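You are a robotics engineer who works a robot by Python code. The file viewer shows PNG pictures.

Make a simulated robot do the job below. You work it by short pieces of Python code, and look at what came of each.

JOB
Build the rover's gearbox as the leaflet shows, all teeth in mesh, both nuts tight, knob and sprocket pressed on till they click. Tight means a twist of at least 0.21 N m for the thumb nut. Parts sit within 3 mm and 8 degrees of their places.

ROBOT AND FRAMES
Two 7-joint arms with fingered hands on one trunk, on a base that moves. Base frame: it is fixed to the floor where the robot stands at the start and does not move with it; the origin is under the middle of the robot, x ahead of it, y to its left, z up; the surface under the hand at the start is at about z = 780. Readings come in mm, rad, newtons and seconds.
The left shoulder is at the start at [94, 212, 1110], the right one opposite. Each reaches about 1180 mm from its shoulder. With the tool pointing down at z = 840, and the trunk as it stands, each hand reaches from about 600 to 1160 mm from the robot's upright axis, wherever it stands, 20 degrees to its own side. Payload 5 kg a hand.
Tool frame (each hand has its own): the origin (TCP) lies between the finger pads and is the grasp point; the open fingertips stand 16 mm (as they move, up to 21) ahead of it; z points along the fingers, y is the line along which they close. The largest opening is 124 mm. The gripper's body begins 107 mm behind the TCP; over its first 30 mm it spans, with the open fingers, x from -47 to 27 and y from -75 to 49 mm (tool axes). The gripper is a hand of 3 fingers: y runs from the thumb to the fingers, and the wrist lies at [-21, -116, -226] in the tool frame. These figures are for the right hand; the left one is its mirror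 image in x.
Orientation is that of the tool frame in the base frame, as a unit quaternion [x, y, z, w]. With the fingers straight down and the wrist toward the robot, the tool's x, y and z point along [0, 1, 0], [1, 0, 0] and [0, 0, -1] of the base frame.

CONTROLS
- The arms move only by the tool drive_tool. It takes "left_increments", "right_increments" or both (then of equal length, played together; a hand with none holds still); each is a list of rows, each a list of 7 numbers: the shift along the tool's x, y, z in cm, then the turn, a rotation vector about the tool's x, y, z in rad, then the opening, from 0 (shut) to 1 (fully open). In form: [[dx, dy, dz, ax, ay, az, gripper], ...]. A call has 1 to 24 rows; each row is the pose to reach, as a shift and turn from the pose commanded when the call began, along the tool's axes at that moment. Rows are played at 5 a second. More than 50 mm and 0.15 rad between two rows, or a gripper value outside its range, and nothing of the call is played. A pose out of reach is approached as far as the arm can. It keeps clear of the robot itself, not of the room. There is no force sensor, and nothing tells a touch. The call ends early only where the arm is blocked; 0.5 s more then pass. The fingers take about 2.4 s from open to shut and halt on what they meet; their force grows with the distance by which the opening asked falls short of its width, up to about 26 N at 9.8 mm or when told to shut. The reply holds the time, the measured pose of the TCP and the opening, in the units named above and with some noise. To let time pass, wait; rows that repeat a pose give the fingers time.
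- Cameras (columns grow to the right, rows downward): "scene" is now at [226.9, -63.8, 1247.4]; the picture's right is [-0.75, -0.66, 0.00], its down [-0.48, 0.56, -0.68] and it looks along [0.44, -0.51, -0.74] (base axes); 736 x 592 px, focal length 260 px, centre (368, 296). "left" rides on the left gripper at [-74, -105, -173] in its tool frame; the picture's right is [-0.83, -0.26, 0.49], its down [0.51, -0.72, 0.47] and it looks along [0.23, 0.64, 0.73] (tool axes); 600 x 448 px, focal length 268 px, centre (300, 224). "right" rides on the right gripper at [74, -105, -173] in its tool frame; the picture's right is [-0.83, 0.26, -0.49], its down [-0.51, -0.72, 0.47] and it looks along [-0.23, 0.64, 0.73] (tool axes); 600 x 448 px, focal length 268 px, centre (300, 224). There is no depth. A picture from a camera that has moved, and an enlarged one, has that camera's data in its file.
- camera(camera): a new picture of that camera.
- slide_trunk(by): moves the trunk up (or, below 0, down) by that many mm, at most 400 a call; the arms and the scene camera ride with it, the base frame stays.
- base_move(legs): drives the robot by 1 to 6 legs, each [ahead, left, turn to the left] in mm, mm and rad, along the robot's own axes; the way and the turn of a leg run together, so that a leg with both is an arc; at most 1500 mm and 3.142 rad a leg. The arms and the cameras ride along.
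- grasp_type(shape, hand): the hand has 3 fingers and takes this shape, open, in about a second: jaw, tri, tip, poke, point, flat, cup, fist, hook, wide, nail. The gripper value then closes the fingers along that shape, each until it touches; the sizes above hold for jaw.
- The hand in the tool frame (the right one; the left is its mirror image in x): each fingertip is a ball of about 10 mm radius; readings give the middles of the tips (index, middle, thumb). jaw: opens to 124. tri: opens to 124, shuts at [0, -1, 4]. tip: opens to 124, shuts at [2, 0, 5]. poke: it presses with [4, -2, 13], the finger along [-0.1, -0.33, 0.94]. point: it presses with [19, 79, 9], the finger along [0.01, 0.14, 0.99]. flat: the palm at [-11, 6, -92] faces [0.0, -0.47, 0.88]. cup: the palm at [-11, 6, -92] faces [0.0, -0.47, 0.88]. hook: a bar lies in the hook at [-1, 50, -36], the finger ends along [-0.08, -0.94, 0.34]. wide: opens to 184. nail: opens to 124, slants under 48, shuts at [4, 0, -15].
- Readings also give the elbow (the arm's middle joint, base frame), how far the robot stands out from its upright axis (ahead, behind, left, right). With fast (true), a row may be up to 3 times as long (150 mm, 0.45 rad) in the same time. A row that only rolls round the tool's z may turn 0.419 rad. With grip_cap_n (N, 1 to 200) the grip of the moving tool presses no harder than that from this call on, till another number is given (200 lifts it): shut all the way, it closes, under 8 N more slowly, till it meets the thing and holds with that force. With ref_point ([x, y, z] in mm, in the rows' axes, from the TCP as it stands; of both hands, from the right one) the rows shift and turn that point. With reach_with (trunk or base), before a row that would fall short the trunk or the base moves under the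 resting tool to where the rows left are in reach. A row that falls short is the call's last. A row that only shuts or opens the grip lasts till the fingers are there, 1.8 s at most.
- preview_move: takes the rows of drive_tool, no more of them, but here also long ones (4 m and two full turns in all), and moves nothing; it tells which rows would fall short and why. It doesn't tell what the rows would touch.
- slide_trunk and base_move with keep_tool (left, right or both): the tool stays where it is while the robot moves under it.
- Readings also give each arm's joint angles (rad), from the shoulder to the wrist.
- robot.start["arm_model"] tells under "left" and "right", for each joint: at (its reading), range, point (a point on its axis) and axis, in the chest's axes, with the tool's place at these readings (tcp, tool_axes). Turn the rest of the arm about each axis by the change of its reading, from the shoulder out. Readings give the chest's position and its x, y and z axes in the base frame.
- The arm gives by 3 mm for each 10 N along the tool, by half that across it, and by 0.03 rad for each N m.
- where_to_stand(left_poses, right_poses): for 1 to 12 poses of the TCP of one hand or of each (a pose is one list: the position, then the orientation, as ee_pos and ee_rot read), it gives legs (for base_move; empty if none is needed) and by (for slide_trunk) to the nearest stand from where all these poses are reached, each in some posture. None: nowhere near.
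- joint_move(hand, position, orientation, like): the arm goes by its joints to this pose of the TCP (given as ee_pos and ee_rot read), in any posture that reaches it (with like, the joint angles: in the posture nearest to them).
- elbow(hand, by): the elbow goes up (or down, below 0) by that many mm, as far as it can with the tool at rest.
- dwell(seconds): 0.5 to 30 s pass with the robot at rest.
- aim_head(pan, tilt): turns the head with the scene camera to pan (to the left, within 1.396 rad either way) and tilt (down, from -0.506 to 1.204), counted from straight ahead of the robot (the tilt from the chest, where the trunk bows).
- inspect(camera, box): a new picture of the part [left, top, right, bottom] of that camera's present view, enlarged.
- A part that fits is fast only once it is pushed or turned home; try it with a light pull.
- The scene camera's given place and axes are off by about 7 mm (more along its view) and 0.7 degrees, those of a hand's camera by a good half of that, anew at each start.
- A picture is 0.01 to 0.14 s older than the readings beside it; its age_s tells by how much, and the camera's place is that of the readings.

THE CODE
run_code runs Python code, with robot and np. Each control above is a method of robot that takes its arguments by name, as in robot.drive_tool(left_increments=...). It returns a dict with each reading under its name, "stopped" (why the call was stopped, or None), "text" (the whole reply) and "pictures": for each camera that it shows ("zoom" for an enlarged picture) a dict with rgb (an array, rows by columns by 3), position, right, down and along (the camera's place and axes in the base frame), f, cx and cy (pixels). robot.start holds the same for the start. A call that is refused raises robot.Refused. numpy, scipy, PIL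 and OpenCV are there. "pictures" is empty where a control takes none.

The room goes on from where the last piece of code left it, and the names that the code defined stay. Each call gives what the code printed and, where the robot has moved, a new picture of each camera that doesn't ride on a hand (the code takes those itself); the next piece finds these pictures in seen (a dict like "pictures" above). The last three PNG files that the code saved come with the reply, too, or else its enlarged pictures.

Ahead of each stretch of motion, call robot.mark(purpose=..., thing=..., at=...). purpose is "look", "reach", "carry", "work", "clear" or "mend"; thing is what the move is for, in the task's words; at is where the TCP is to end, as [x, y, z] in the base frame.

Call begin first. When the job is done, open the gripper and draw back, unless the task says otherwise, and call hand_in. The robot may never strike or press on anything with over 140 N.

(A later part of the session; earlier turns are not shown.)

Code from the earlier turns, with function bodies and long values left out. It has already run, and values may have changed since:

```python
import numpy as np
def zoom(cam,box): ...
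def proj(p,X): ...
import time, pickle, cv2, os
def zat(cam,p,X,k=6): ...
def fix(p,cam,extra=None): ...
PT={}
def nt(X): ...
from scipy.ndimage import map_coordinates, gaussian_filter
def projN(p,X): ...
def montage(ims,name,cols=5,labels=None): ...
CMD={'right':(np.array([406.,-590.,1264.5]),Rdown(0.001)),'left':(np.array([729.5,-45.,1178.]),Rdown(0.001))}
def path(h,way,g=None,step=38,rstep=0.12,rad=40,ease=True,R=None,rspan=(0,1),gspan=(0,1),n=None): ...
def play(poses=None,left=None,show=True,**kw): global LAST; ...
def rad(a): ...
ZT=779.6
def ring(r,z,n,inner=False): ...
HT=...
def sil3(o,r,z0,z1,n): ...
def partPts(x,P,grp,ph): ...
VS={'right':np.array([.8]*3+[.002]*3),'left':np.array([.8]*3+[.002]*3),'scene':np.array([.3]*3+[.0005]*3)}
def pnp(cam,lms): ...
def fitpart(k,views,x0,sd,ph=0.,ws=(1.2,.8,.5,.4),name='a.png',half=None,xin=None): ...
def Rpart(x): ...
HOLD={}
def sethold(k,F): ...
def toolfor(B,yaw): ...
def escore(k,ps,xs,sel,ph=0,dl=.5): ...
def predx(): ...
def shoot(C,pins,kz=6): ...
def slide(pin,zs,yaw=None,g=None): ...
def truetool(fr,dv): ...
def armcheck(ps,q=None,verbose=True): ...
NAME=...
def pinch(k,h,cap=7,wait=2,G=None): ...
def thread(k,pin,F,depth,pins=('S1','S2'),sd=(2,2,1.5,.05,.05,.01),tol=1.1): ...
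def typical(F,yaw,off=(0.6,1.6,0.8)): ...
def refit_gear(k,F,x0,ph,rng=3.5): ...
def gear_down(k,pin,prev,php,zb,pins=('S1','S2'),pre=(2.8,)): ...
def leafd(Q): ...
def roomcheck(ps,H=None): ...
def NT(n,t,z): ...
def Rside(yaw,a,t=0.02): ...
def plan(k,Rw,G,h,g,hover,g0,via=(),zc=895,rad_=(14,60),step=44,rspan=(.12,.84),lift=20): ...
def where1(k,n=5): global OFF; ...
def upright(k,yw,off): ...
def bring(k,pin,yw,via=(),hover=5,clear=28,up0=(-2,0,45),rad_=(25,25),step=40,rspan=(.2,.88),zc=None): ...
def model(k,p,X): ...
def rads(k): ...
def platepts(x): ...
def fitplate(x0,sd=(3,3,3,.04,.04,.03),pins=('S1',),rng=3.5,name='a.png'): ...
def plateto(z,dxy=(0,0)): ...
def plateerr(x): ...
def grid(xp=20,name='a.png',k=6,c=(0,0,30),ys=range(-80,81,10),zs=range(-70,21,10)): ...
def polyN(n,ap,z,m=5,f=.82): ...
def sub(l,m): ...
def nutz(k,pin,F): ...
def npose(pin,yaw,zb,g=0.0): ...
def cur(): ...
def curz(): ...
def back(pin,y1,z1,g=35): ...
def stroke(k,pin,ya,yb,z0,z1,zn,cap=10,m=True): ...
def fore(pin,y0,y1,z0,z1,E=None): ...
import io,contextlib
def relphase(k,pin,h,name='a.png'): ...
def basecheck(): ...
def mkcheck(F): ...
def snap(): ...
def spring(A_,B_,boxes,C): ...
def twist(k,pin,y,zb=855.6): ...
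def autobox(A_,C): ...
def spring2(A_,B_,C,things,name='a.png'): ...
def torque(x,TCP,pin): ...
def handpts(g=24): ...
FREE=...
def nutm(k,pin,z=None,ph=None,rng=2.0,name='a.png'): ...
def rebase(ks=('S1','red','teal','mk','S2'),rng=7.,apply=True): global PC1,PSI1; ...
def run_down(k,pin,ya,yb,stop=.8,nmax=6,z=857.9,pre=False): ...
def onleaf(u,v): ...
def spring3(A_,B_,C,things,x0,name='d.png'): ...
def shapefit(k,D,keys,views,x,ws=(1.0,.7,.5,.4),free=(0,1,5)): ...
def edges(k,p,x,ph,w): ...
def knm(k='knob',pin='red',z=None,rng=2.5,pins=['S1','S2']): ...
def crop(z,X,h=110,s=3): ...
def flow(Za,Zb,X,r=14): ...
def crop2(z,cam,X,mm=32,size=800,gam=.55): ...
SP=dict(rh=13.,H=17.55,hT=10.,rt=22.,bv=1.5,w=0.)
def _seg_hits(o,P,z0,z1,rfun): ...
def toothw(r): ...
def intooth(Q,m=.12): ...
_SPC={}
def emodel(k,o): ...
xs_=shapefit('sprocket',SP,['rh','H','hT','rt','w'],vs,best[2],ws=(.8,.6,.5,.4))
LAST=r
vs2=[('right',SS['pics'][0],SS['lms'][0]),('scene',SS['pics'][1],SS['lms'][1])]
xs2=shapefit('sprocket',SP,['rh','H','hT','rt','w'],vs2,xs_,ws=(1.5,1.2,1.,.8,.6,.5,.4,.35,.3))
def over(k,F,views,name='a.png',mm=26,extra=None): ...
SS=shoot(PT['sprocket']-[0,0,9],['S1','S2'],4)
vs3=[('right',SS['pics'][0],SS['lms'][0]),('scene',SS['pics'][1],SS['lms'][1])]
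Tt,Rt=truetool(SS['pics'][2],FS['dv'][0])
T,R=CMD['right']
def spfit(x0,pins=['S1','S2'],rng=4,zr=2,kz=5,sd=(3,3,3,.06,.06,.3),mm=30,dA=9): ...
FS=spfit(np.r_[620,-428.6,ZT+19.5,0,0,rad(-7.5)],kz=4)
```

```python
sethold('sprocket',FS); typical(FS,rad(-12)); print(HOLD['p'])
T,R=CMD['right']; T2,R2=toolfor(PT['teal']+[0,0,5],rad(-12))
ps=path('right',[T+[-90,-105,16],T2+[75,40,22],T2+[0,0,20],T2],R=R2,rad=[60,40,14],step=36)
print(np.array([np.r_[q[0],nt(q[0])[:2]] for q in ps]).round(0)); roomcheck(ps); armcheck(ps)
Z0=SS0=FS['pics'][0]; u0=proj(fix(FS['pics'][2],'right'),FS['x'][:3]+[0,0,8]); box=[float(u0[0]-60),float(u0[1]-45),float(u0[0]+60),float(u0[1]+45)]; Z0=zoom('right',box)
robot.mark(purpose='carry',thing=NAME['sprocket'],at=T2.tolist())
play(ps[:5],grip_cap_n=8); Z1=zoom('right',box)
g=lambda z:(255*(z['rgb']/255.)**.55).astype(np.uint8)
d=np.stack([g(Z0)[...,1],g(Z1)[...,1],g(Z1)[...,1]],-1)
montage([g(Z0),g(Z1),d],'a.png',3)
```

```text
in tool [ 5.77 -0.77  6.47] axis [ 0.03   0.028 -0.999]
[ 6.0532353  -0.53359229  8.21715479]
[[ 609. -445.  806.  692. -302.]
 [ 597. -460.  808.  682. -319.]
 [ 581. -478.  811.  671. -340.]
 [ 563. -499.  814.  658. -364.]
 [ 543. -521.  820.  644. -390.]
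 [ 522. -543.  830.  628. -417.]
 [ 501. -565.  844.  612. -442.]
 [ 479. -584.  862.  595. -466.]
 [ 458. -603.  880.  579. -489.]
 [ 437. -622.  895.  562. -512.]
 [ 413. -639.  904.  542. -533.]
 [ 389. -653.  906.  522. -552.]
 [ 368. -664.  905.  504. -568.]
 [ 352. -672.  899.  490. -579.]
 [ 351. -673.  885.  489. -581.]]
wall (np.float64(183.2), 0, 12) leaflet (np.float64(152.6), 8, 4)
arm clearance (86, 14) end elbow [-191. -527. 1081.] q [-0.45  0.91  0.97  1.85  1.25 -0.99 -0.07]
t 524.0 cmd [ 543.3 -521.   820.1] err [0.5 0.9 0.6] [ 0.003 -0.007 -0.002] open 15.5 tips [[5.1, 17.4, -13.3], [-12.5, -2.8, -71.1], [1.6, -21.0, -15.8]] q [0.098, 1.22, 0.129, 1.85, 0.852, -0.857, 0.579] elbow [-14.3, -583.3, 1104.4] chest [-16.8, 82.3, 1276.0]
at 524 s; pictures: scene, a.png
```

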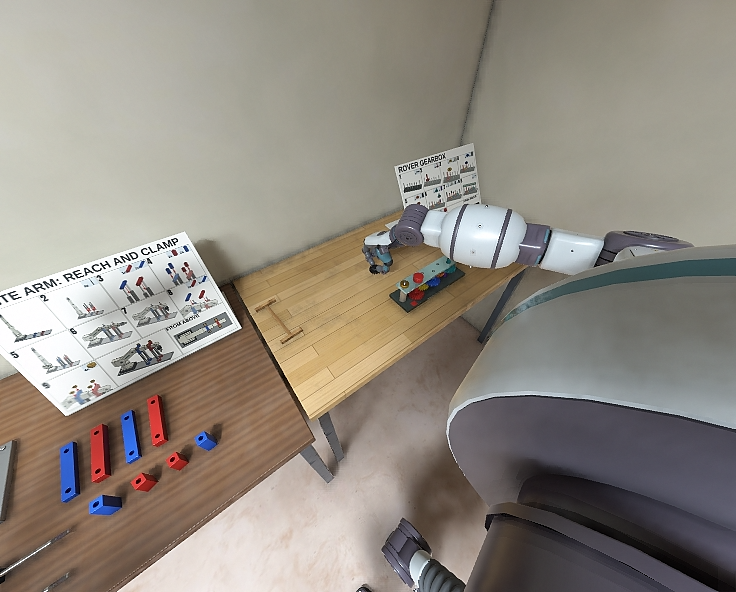

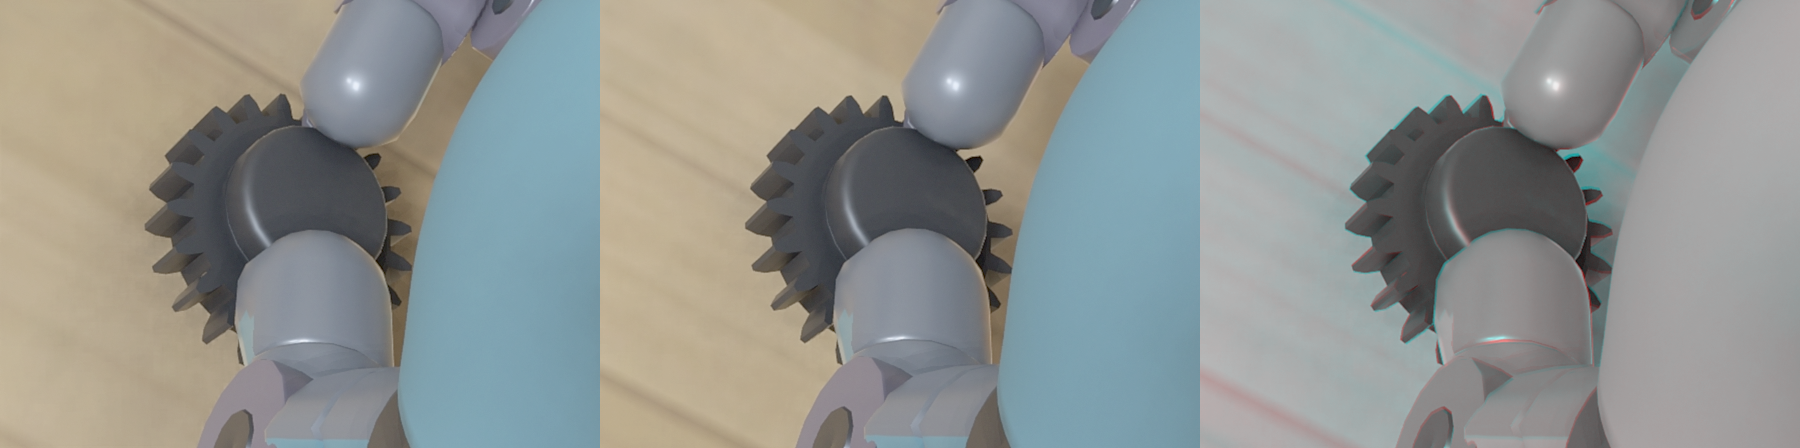

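```python
T,R=CMD['right']
ps=path('right',[T2+[105,68,18],T2+[0,0,22],T2],R=R2,rad=[60,16],step=36)
print(np.array([np.r_[q[0],nt(q[0])[:2]] for q in ps]).round(0)); w,l=roomcheck(ps); c=armcheck(ps)
assert w>8 and l>12 and c>15
play(ps,grip_cap_n=8)
FREE.remove('teal')
FS=spfit(predx(),pins=['S1','S2','A2','A3','A4'],rng=3,zr=2)
```

```text
[[ 533. -531.  830.  636. -402.]
 [ 518. -545.  844.  625. -419.]
 [ 500. -562.  861.  611. -440.]
 [ 479. -582.  879.  595. -464.]
 [ 454. -603.  894.  575. -490.]
 [ 426. -624.  902.  552. -516.]
 [ 398. -643.  905.  528. -540.]
 [ 373. -659.  906.  507. -562.]
 [ 353. -672.  901.  491. -579.]
 [ 351. -673.  885.  489. -581.]]
wall (np.float64(239.2), 0, 12) leaflet (np.float64(160.3), 4, 4)
arm clearance (86, 9) end elbow [-190. -524. 1073.] q [-0.43  0.9   0.97  1.85  1.24 -1.01 -0.07]
t 526.4 cmd [ 350.7 -673.2  884.8] err [1.1 1.5 0.5] [-0.    -0.004 -0.   ] open 15.5 tips [[5.1, 17.4, -13.3], [-12.5, -2.8, -71.1], [1.6, -21.0, -15.8]] q [-0.4, 0.888, 0.96, 1.859, 1.227, -1.025, -0.077] elbow [-187.0, -524.5, 1062.1] chest [-15.8, 81.1, 1275.4]
sprocket pos [ 351.53 -667.9   876.82] tilt deg [-1.34  0.08] phase [-7.8  0. ] sd [0.23 0.26 0.28] [0.25 0.23] n [125, 108]
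t 526.4 off teal [-0.14 -0.92  5.02] true-cmd [0.21 1.03 1.48] in tool [ 4.02 -0.54  9.62] [['S1', 'mk'], ['S1', 'mk']]
at 526 s; pictures: scene, b.png, a.png
```

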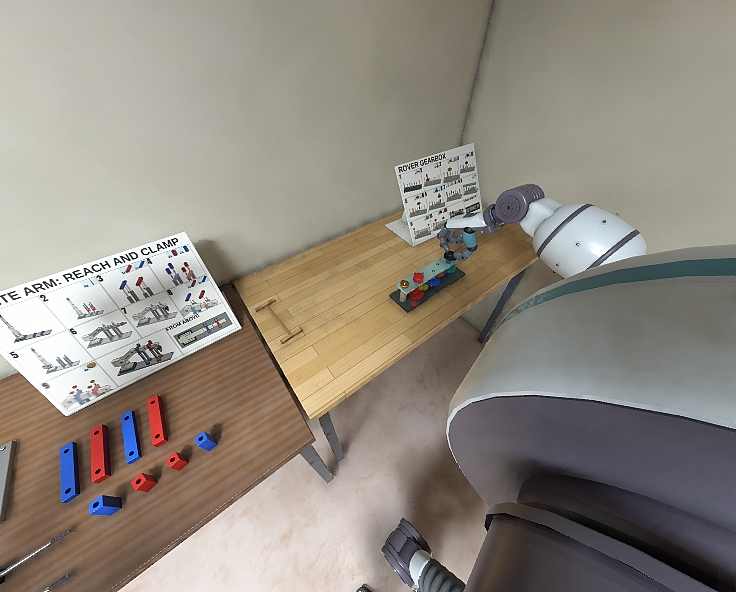

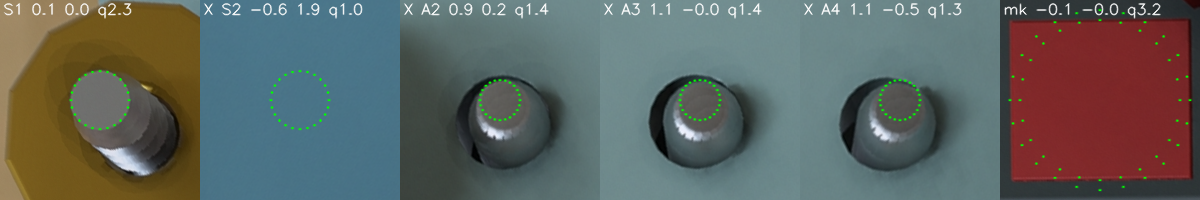

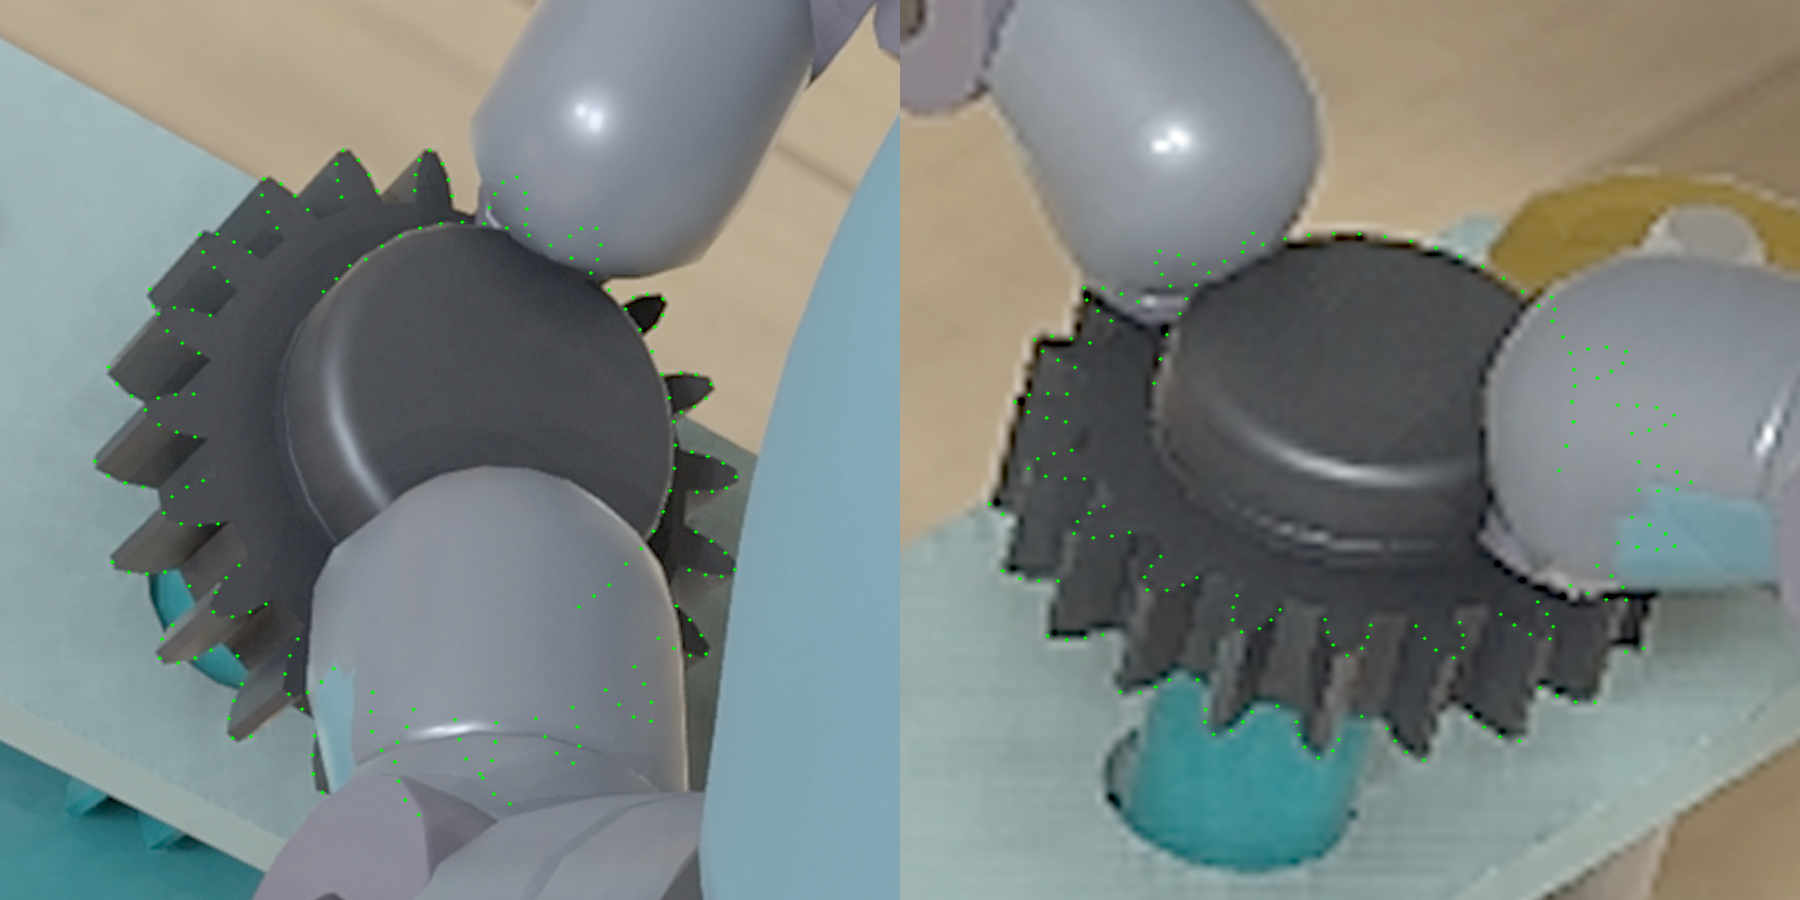

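```python
G=dict(FS); G['x']=FS['x']+np.r_[0,0.15,0,0,0,0]; sethold('sprocket',G)
play(slide('teal',[874.8,873,871.3,869.6,868],rad(-12)),grip_cap_n=8)
FS=spfit(predx(),pins=['S1','S2'],rng=1.5,zr=4,dA=3)
```

```text
in tool [ 5.27 -0.51  8.18] axis [ 0.053  0.025 -0.998]
t 527.5 cmd [ 350.8 -672.6  875.9] err [2.5 0.8 3.4] [ 0.    -0.007 -0.   ] open 15.9 tips [[5.0, 17.1, -13.9], [-12.5, -2.8, -71.1], [1.6, -21.0, -15.8]] q [-0.391, 0.887, 0.949, 1.841, 1.25, -1.019, -0.089] elbow [-187.3, -519.4, 1061.7] chest [-15.0, 82.0, 1277.4]
sprocket pos [ 351.2  -666.92  871.48] tilt deg [-1.31 -0.81] phase [-8. -0.] sd [0.23 0.26 0.3 ] [0.26 0.24] n [130, 110]
t 527.5 off teal [-0.47  0.06 -0.32] true-cmd [-0.43  1.52  5.03] in tool [ 3.75 -0.34  9.66] [['S1', 'mk'], ['S1', 'mk']]
at 528 s; pictures: scene, b.png, a.png
```

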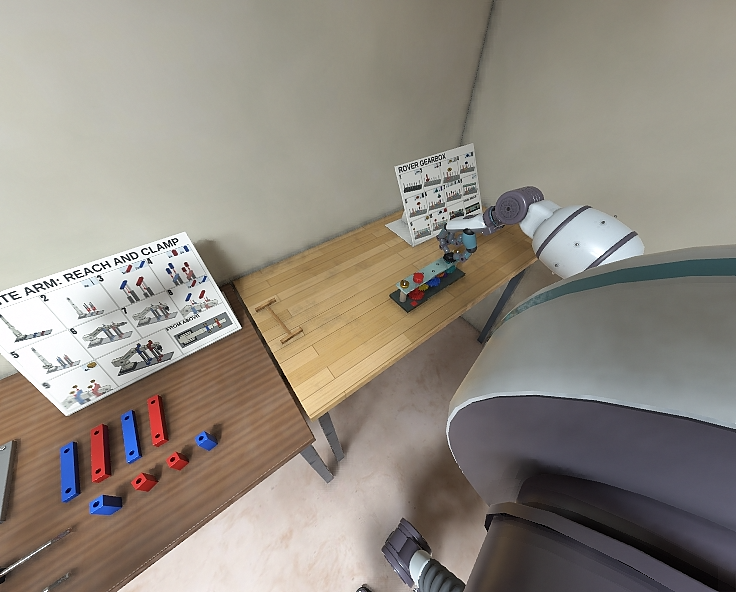

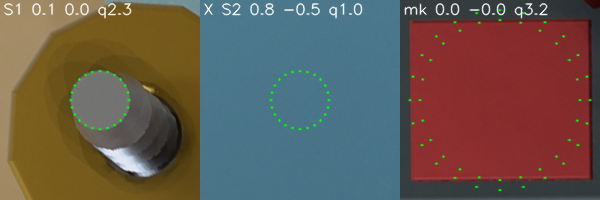

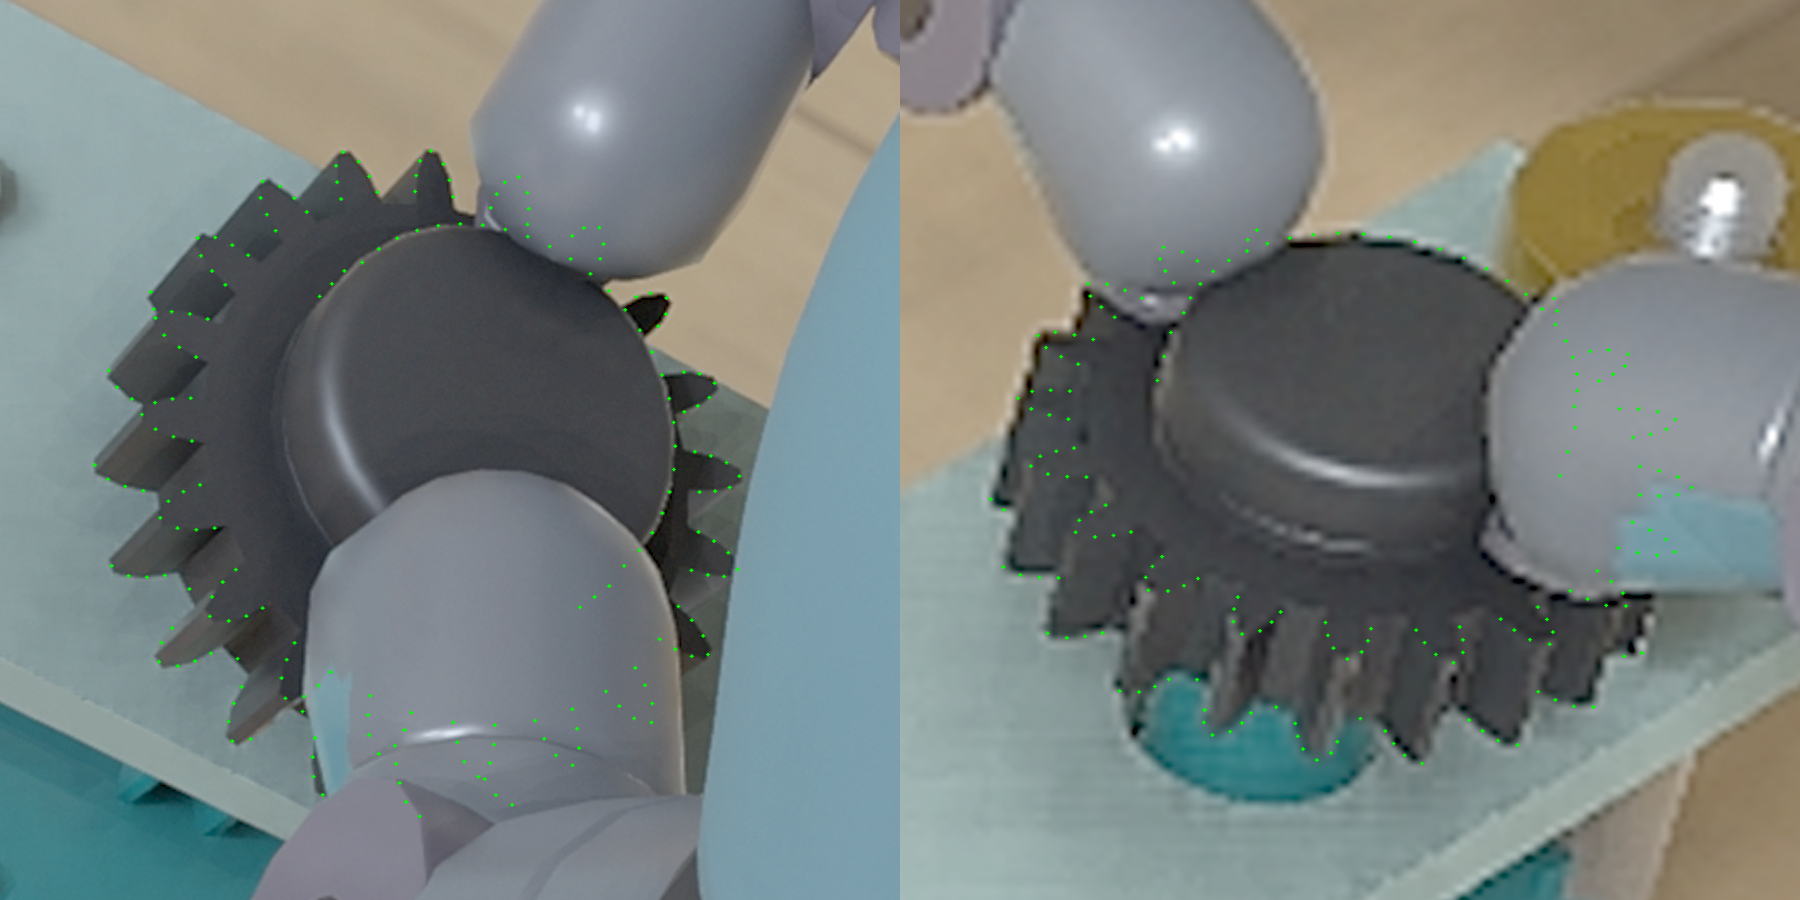

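```python
print(VS)
fr=FS['pics'][2]; ims=[]
for k in ('A4','A3','A2'):
    z=zat('right',fix(fr,'right'),PT[k],6); p=fix(z,'right',FS['dv'][0]); X=PT[k]; u=proj(p,X); hw=9*p['f']/((X-p['position'])@p['along']); sc=300/hw
    M=np.array([[sc,0,300-sc*(u[0]-.5)],[0,sc,300-sc*(u[1]-.5)]]); im=cv2.warpAffine(z['rgb'],M,(600,600),flags=cv2.INTER_CUBIC)
    P=np.r_[ring(2.5,0,24)[0],ring(4,-3.2,30)[0]]+X
    for a in projN(p,P): cv2.circle(im,tuple(((a-u)*sc*16+300*16).astype(int).tolist()),20,(0,255,0),-1,cv2.LINE_AA,4)
    ims.append(im)
z=FS['pics'][1]; p=fix(z,'scene',FS['dv'][1])
for X,P,mm in ((PT['teal']-[0,0,12],np.r_[sil3(p['position']-PT['teal'],7.5,-16,-6,8)[0],ring(7.5,-20,40)[0]]+PT['teal'],14),(PT['S2'],ring(2.9,0,24)[0]+PT['S2'],14),(PT['A4'],np.r_[ring(2.5,0,24)[0],ring(4,-3.2,30)[0]]+PT['A4'],14)):
    u=proj(p,X); hw=mm*p['f']/((X-p['position'])@p['along']); sc=300/hw
    M=np.array([[sc,0,300-sc*(u[0]-.5)],[0,sc,300-sc*(u[1]-.5)]]); im=cv2.warpAffine(z['rgb'],M,(600,600),flags=cv2.INTER_CUBIC)
    for a in projN(p,P): cv2.circle(im,tuple(((a-u)*sc*16+300*16).astype(int).tolist()),20,(255,0,0),-1,cv2.LINE_AA,4)
    ims.append(im)
montage(ims,'a.png',3)
```

```text
{'right': array([0.8  , 0.8  , 0.8  , 0.002, 0.002, 0.002]), 'left': array([0.8  , 0.8  , 0.8  , 0.002, 0.002, 0.002]), 'scene': array([0.3   , 0.3   , 0.3   , 0.0005, 0.0005, 0.0005])}
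at 528 s; pictures: a.png
```

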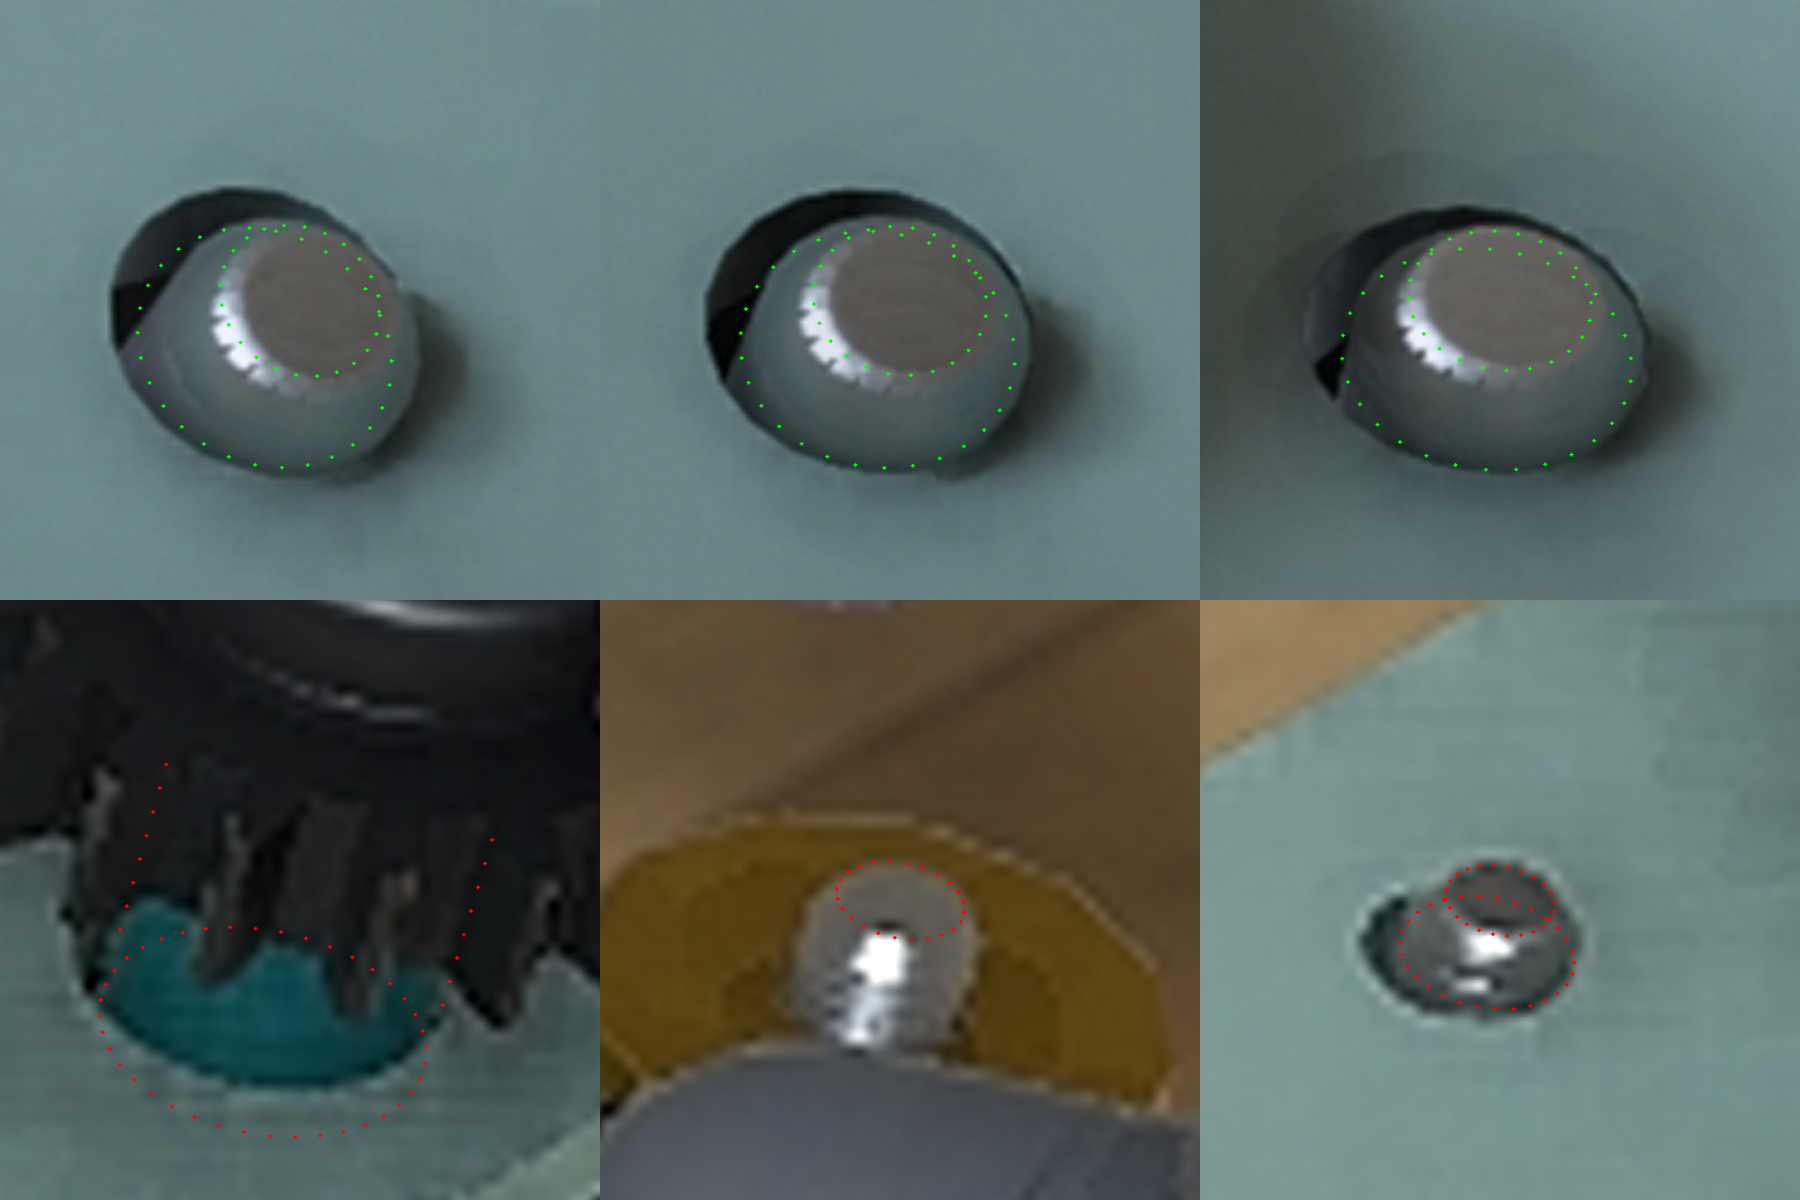

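```python
def sl(pin,z,d,yaw=-12,g=0.):
    T,R=toolfor(np.r_[PT[pin][:2]+d,z],rad(yaw)); return (T,R,g)
D=np.array([.45,-.75])
robot.mark(purpose='carry',thing=NAME['sprocket'],at=sl('teal',861,D)[0].tolist())
play([sl('teal',871.2,D*.3),sl('teal',871.3,D),sl('teal',870.8,D*1.25),sl('teal',869.8,D),sl('teal',868.8,D)],grip_cap_n=8)
x0=predx(); x0[2]=870
FS=spfit(x0,pins=['S1','S2'],rng=1.5,zr=3,dA=3)
```

```text
t 528.8 cmd [ 351.2 -673.4  876.7] err [0.6 1.1 0.1] [ 0.    -0.004  0.001] open 15.6 tips [[5.0, 17.1, -13.9], [-12.5, -2.8, -71.1], [1.6, -21.0, -15.8]] q [-0.389, 0.887, 0.944, 1.836, 1.251, -1.018, -0.093] elbow [-187.3, -519.4, 1061.7] chest [-15.4, 80.7, 1276.6]
sprocket pos [ 351.32 -668.43  867.63] tilt deg [-0.6  -0.38] phase [-8.2 -0. ] sd [0.24 0.27 0.3 ] [0.27 0.24] n [131, 109]
t 528.8 off teal [-0.35 -1.45 -4.17] true-cmd [-0.62  0.5   0.44] in tool [ 3.95 -0.51  9.73] [['S1', 'mk'], ['S1', 'mk']]
at 529 s; pictures: scene, b.png, a.png
```

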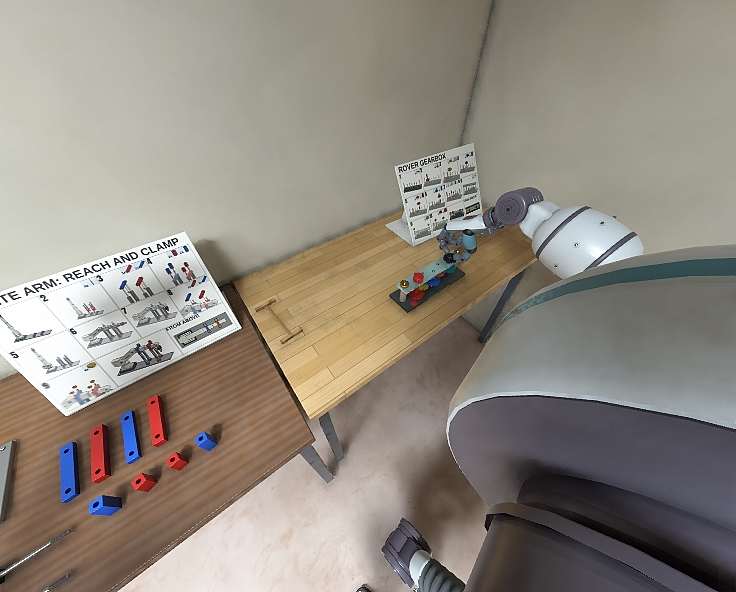

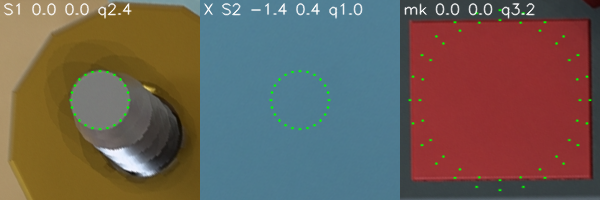

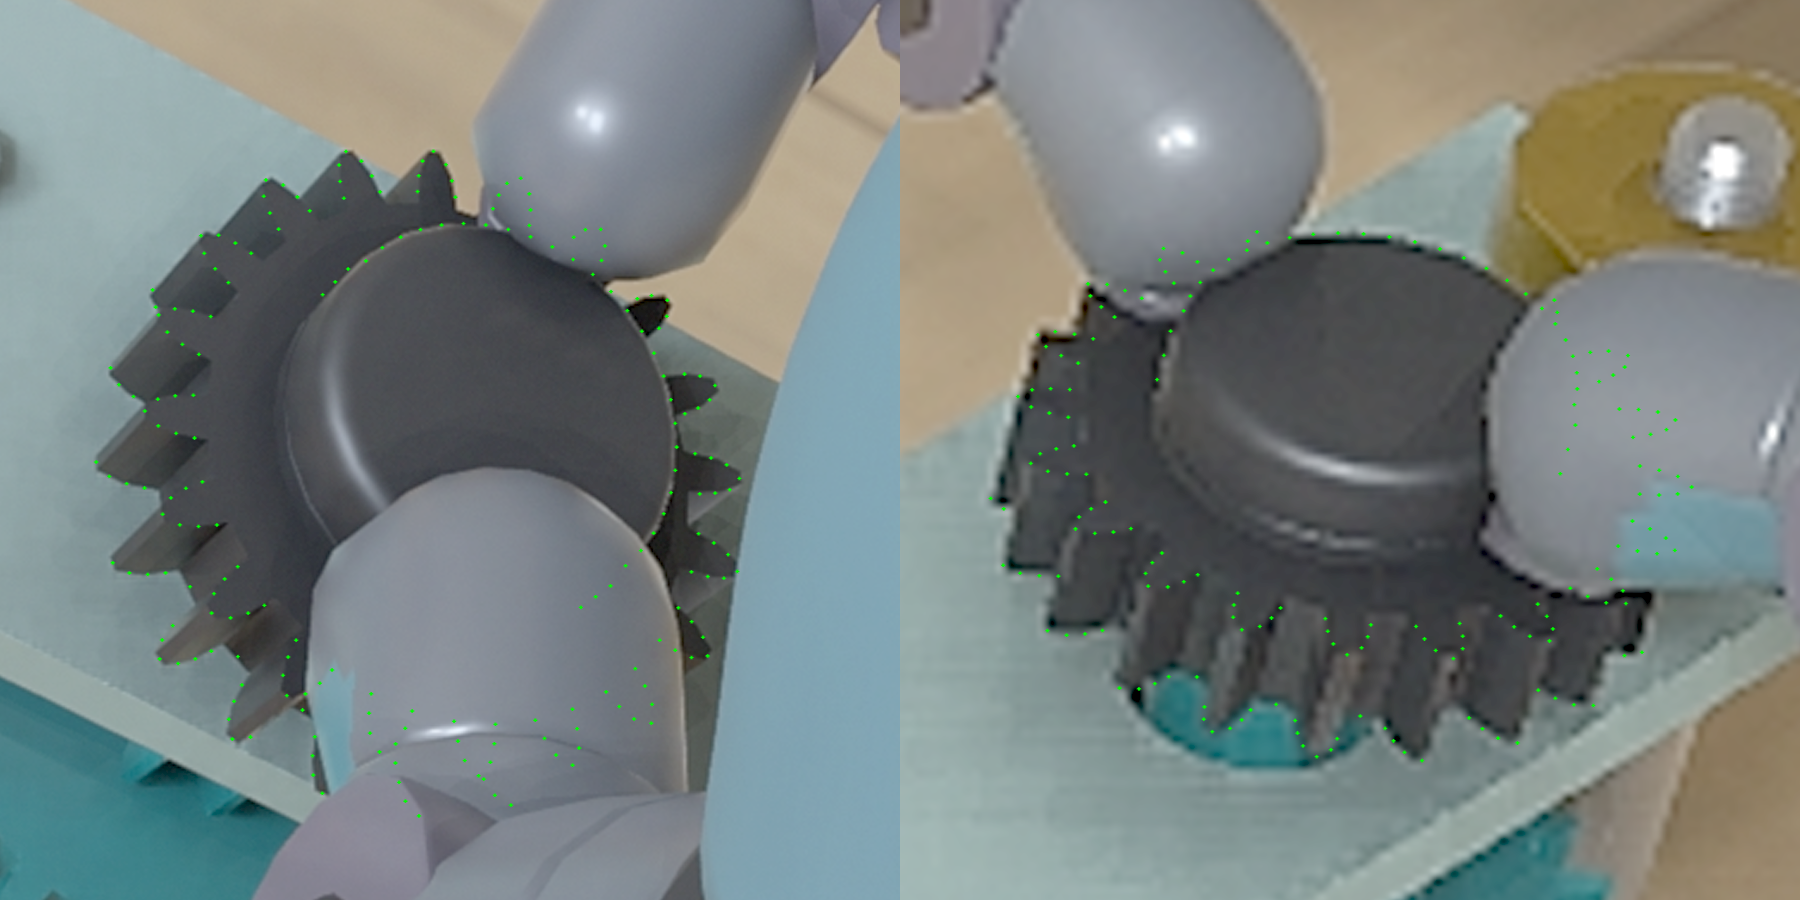

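```python
D=np.array([.5,-.45])
robot.mark(purpose='work',thing=NAME['sprocket'],at=sl('teal',861,D)[0].tolist())
play([sl('teal',z,D) for z in (867,864.5,862,859.5,857.2,855.5)],grip_cap_n=14)
x0=predx(); x0[2]=861; x0[5]=FS['x'][5]
FS=spfit(x0,pins=['S1','S2'],rng=1.5,zr=3,dA=6)
```

```text
t 530.4 cmd [ 351.3 -673.1  863.4] err [1.2 2.3 4.4] [ 0.    -0.007 -0.   ] open 16.6 tips [[5.0, 17.1, -13.9], [-12.5, -2.8, -71.1], [4.1, -23.0, -15.7]] q [-0.382, 0.883, 0.925, 1.827, 1.246, -1.002, -0.098] elbow [-185.7, -519.6, 1059.2] chest [-16.3, 81.5, 1276.5]
sprocket pos [ 351.68 -667.5   859.78] tilt deg [-0.17 -0.25] phase [-8.9  0. ] sd [0.23 0.26 0.29] [0.27 0.24] n [127, 103]
t 530.4 off teal [  0.01  -0.52 -12.02] true-cmd [-0.13  0.78  5.22] in tool [ 4.29 -0.76  9.07] [['S1', 'mk'], ['S1', 'mk']]
at 530 s; pictures: scene, b.png, a.png
```

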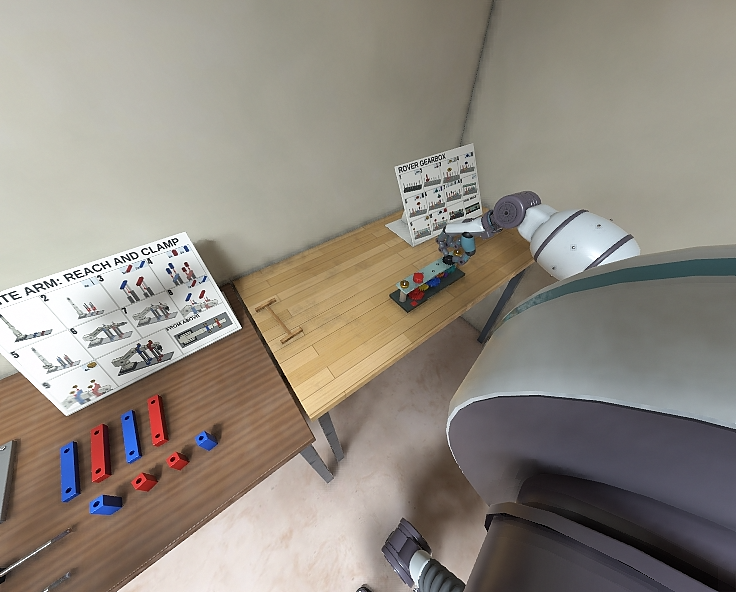

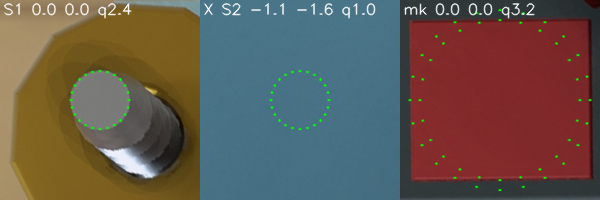

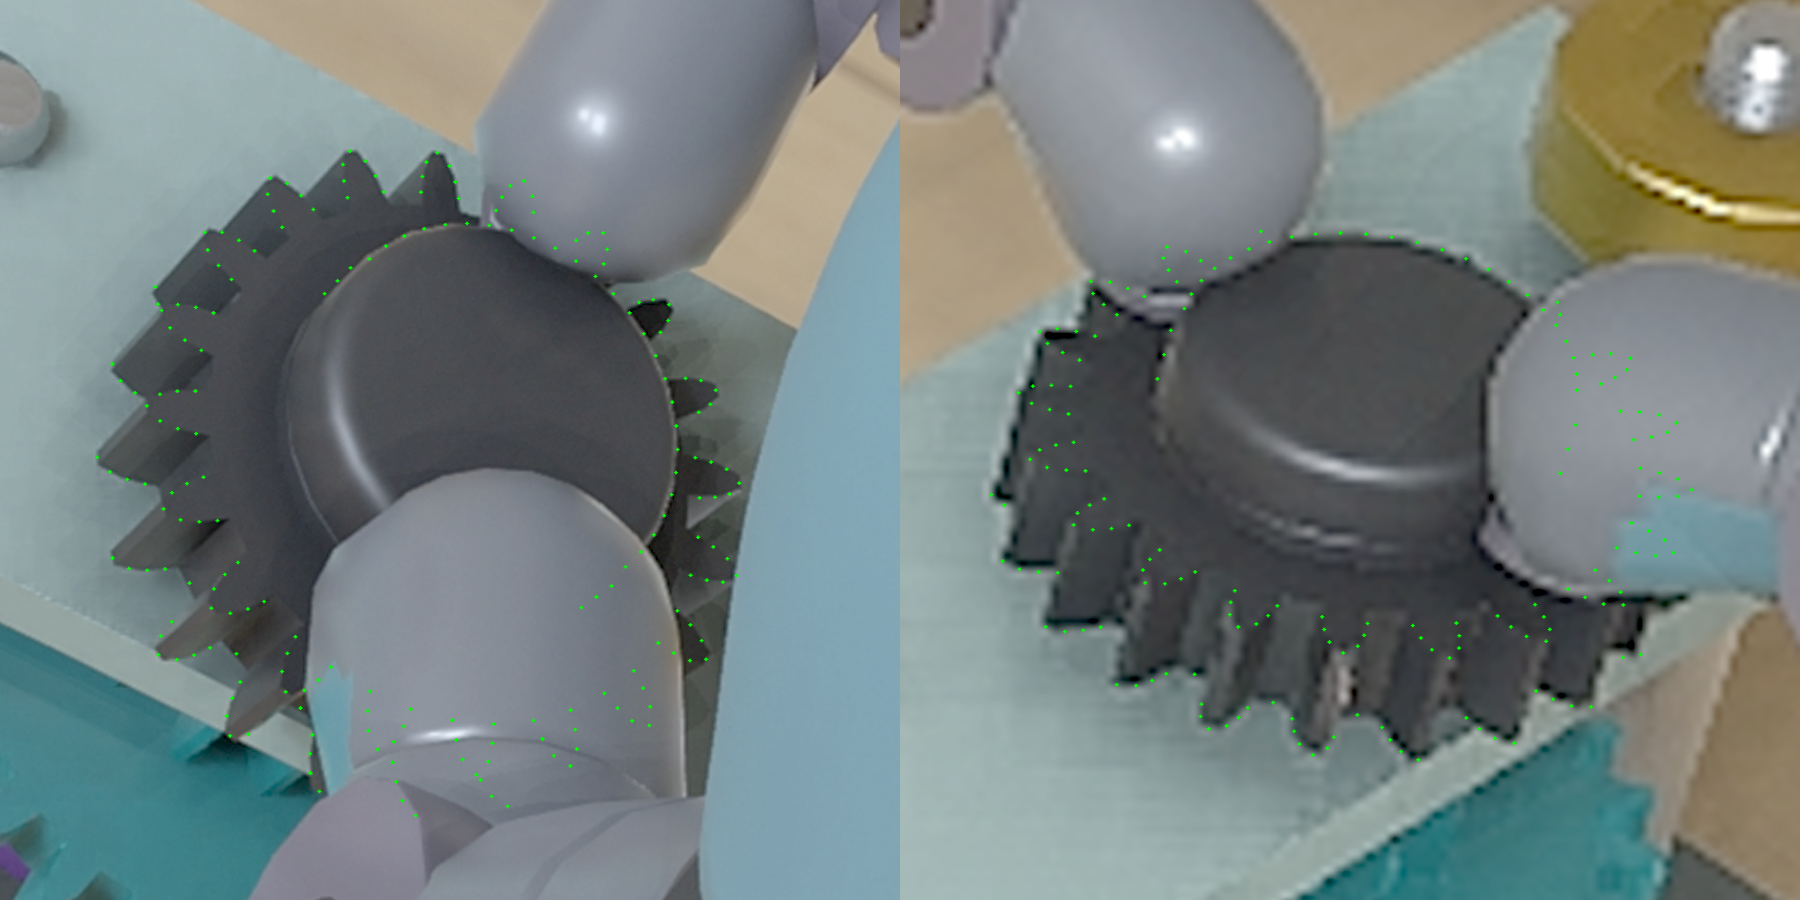

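```python
play([sl('teal',z,D) for z in (853.5,851.8,851)],grip_cap_n=18)
x0=FS['x'].copy(); FS=spfit(x0,pins=['S1','S2'],rng=1.0,zr=2,dA=3)
fs=fix(robot.camera(camera='scene')['pictures']['scene'],'scene'); CG=np.r_[PT['A5'][:2],845]; Za=zat('scene',fs,CG,6)
```

```text
t 531.1 cmd [ 351.3 -673.1  858.9] err [1.7 2.2 8.6] [-0.001 -0.008 -0.001] open 17.2 tips [[6.0, 16.9, -13.7], [-12.5, -2.8, -71.1], [4.1, -23.0, -15.7]] q [-0.38, 0.883, 0.922, 1.826, 1.244, -0.998, -0.098] elbow [-182.4, -522.2, 1058.1] chest [-16.8, 82.0, 1276.6]
sprocket pos [ 352.01 -667.16  859.88] tilt deg [-0.32  0.02] phase [-7.2 -0. ] sd [0.24 0.29 0.3 ] [0.27 0.25] n [128, 106]
t 531.1 off teal [  0.34  -0.18 -11.92] true-cmd [0.41 0.84 9.4 ] in tool [ 4.55 -1.05  8.65] [['S1', 'mk'], ['S1', 'mk']]
at 531 s; pictures: scene, b.png, a.png
```

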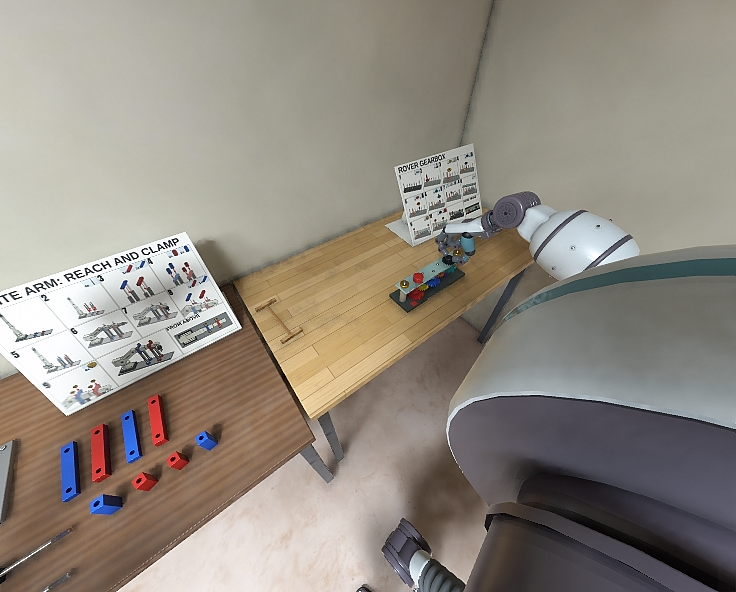

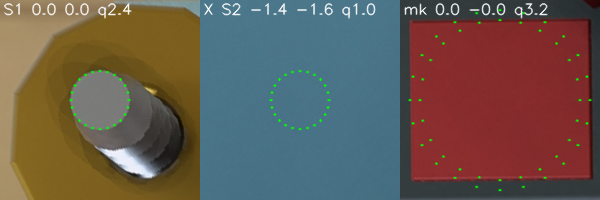

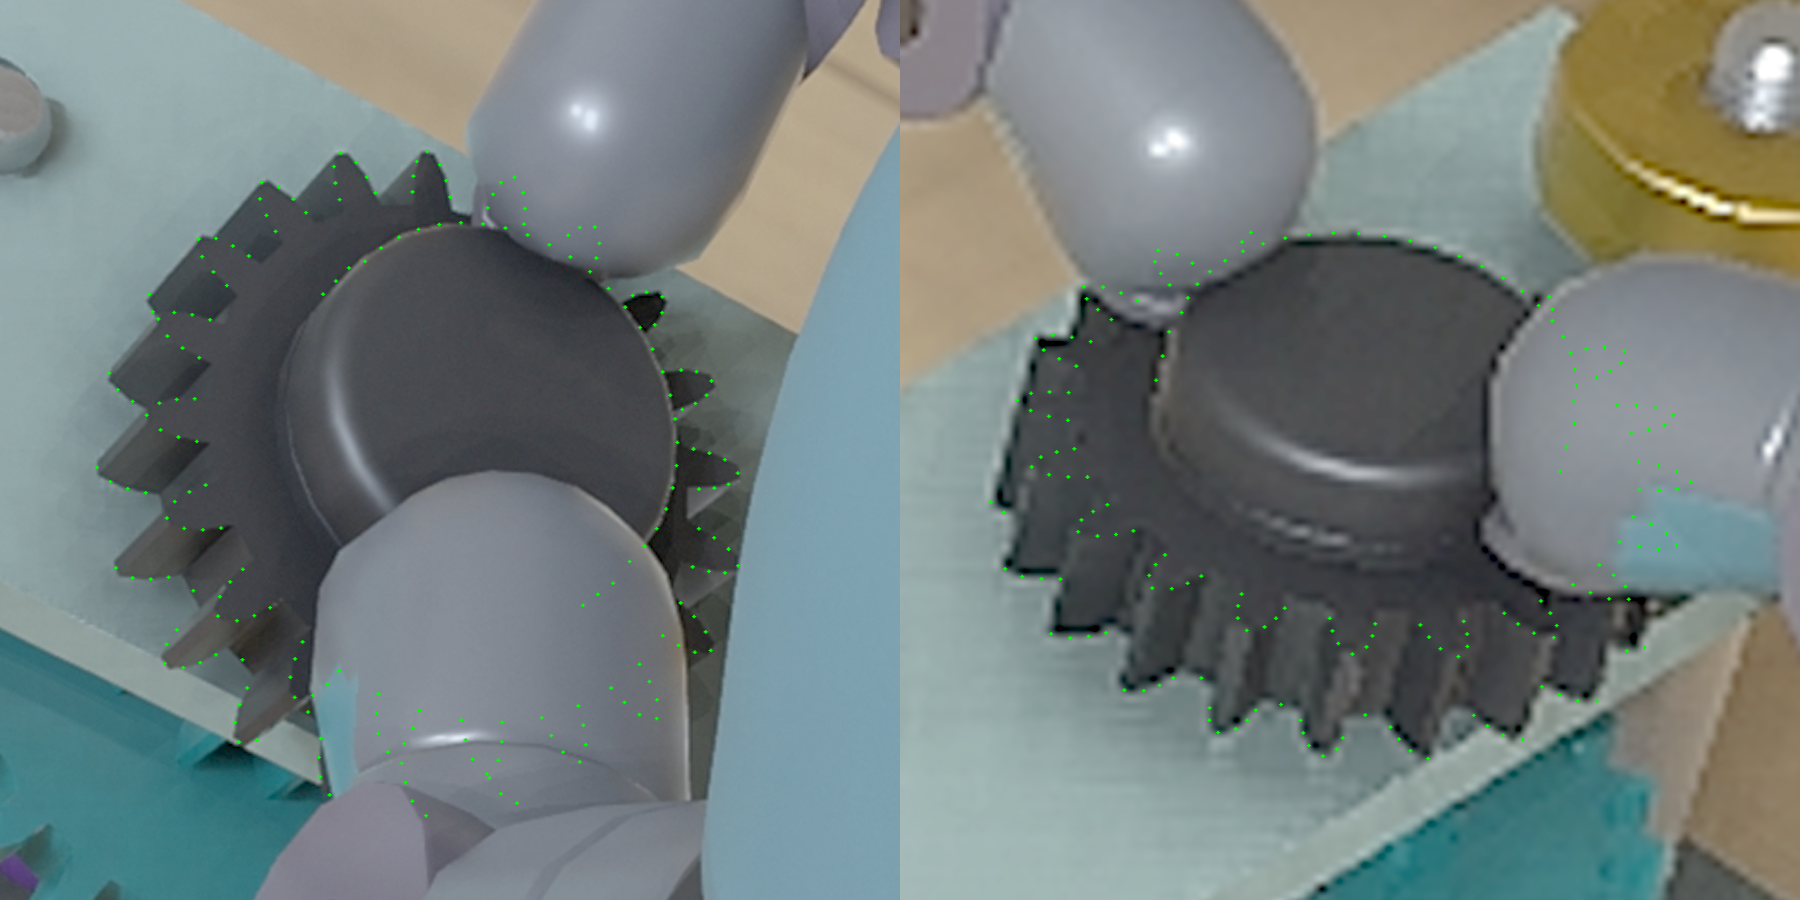

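```python
D=np.array([.6,-.4])
play([sl('teal',z,D) for z in (855,860,862.8,864.2)],grip_cap_n=14)
x0=FS['x'].copy(); x0[2]+=2; FS=spfit(x0,pins=['S1','S2'],rng=1.0,zr=3,dA=3)
Zb=zat('scene',fs,CG,6); montage([crop(Za,CG,80,4),crop(Zb,CG,80,4)],'c.png',2)
print('rise: nut2',flow(Za,Zb,PT['S2']-[0,-10,8],16),'teal wheel',flow(Za,Zb,np.r_[PT['A5'][:2]+[-25,8],836]),'orange',flow(Za,Zb,np.r_[PT['A4'][:2]+[-24,4],826]))
```

```text
t 532.4 cmd [ 351.4 -673.   872.1] err [ 0.9  0.  -0.9] [ 0.    -0.004 -0.003] open 14.7 tips [[4.6, 17.1, -14.1], [-12.5, -2.8, -71.1], [2.8, -22.0, -15.7]] q [-0.394, 0.888, 0.934, 1.833, 1.25, -1.002, -0.091] elbow [-187.2, -522.2, 1063.7] chest [-16.9, 80.7, 1276.2]
sprocket pos [ 351.45 -667.85  862.  ] tilt deg [ 0.58 -1.24] phase [-7.9  0. ] sd [0.23 0.27 0.3 ] [0.28 0.25] n [128, 106]
t 532.4 off teal [-0.21 -0.87 -9.8 ] true-cmd [-0.29  0.32 -0.53] in tool [ 4.28 -0.93  9.8 ] [['S1', 'mk'], ['S1', 'mk']]
rise: nut2 0.77 teal wheel 2.24 orange 0.58
at 532 s; pictures: scene, b.png, a.png, c.png
```

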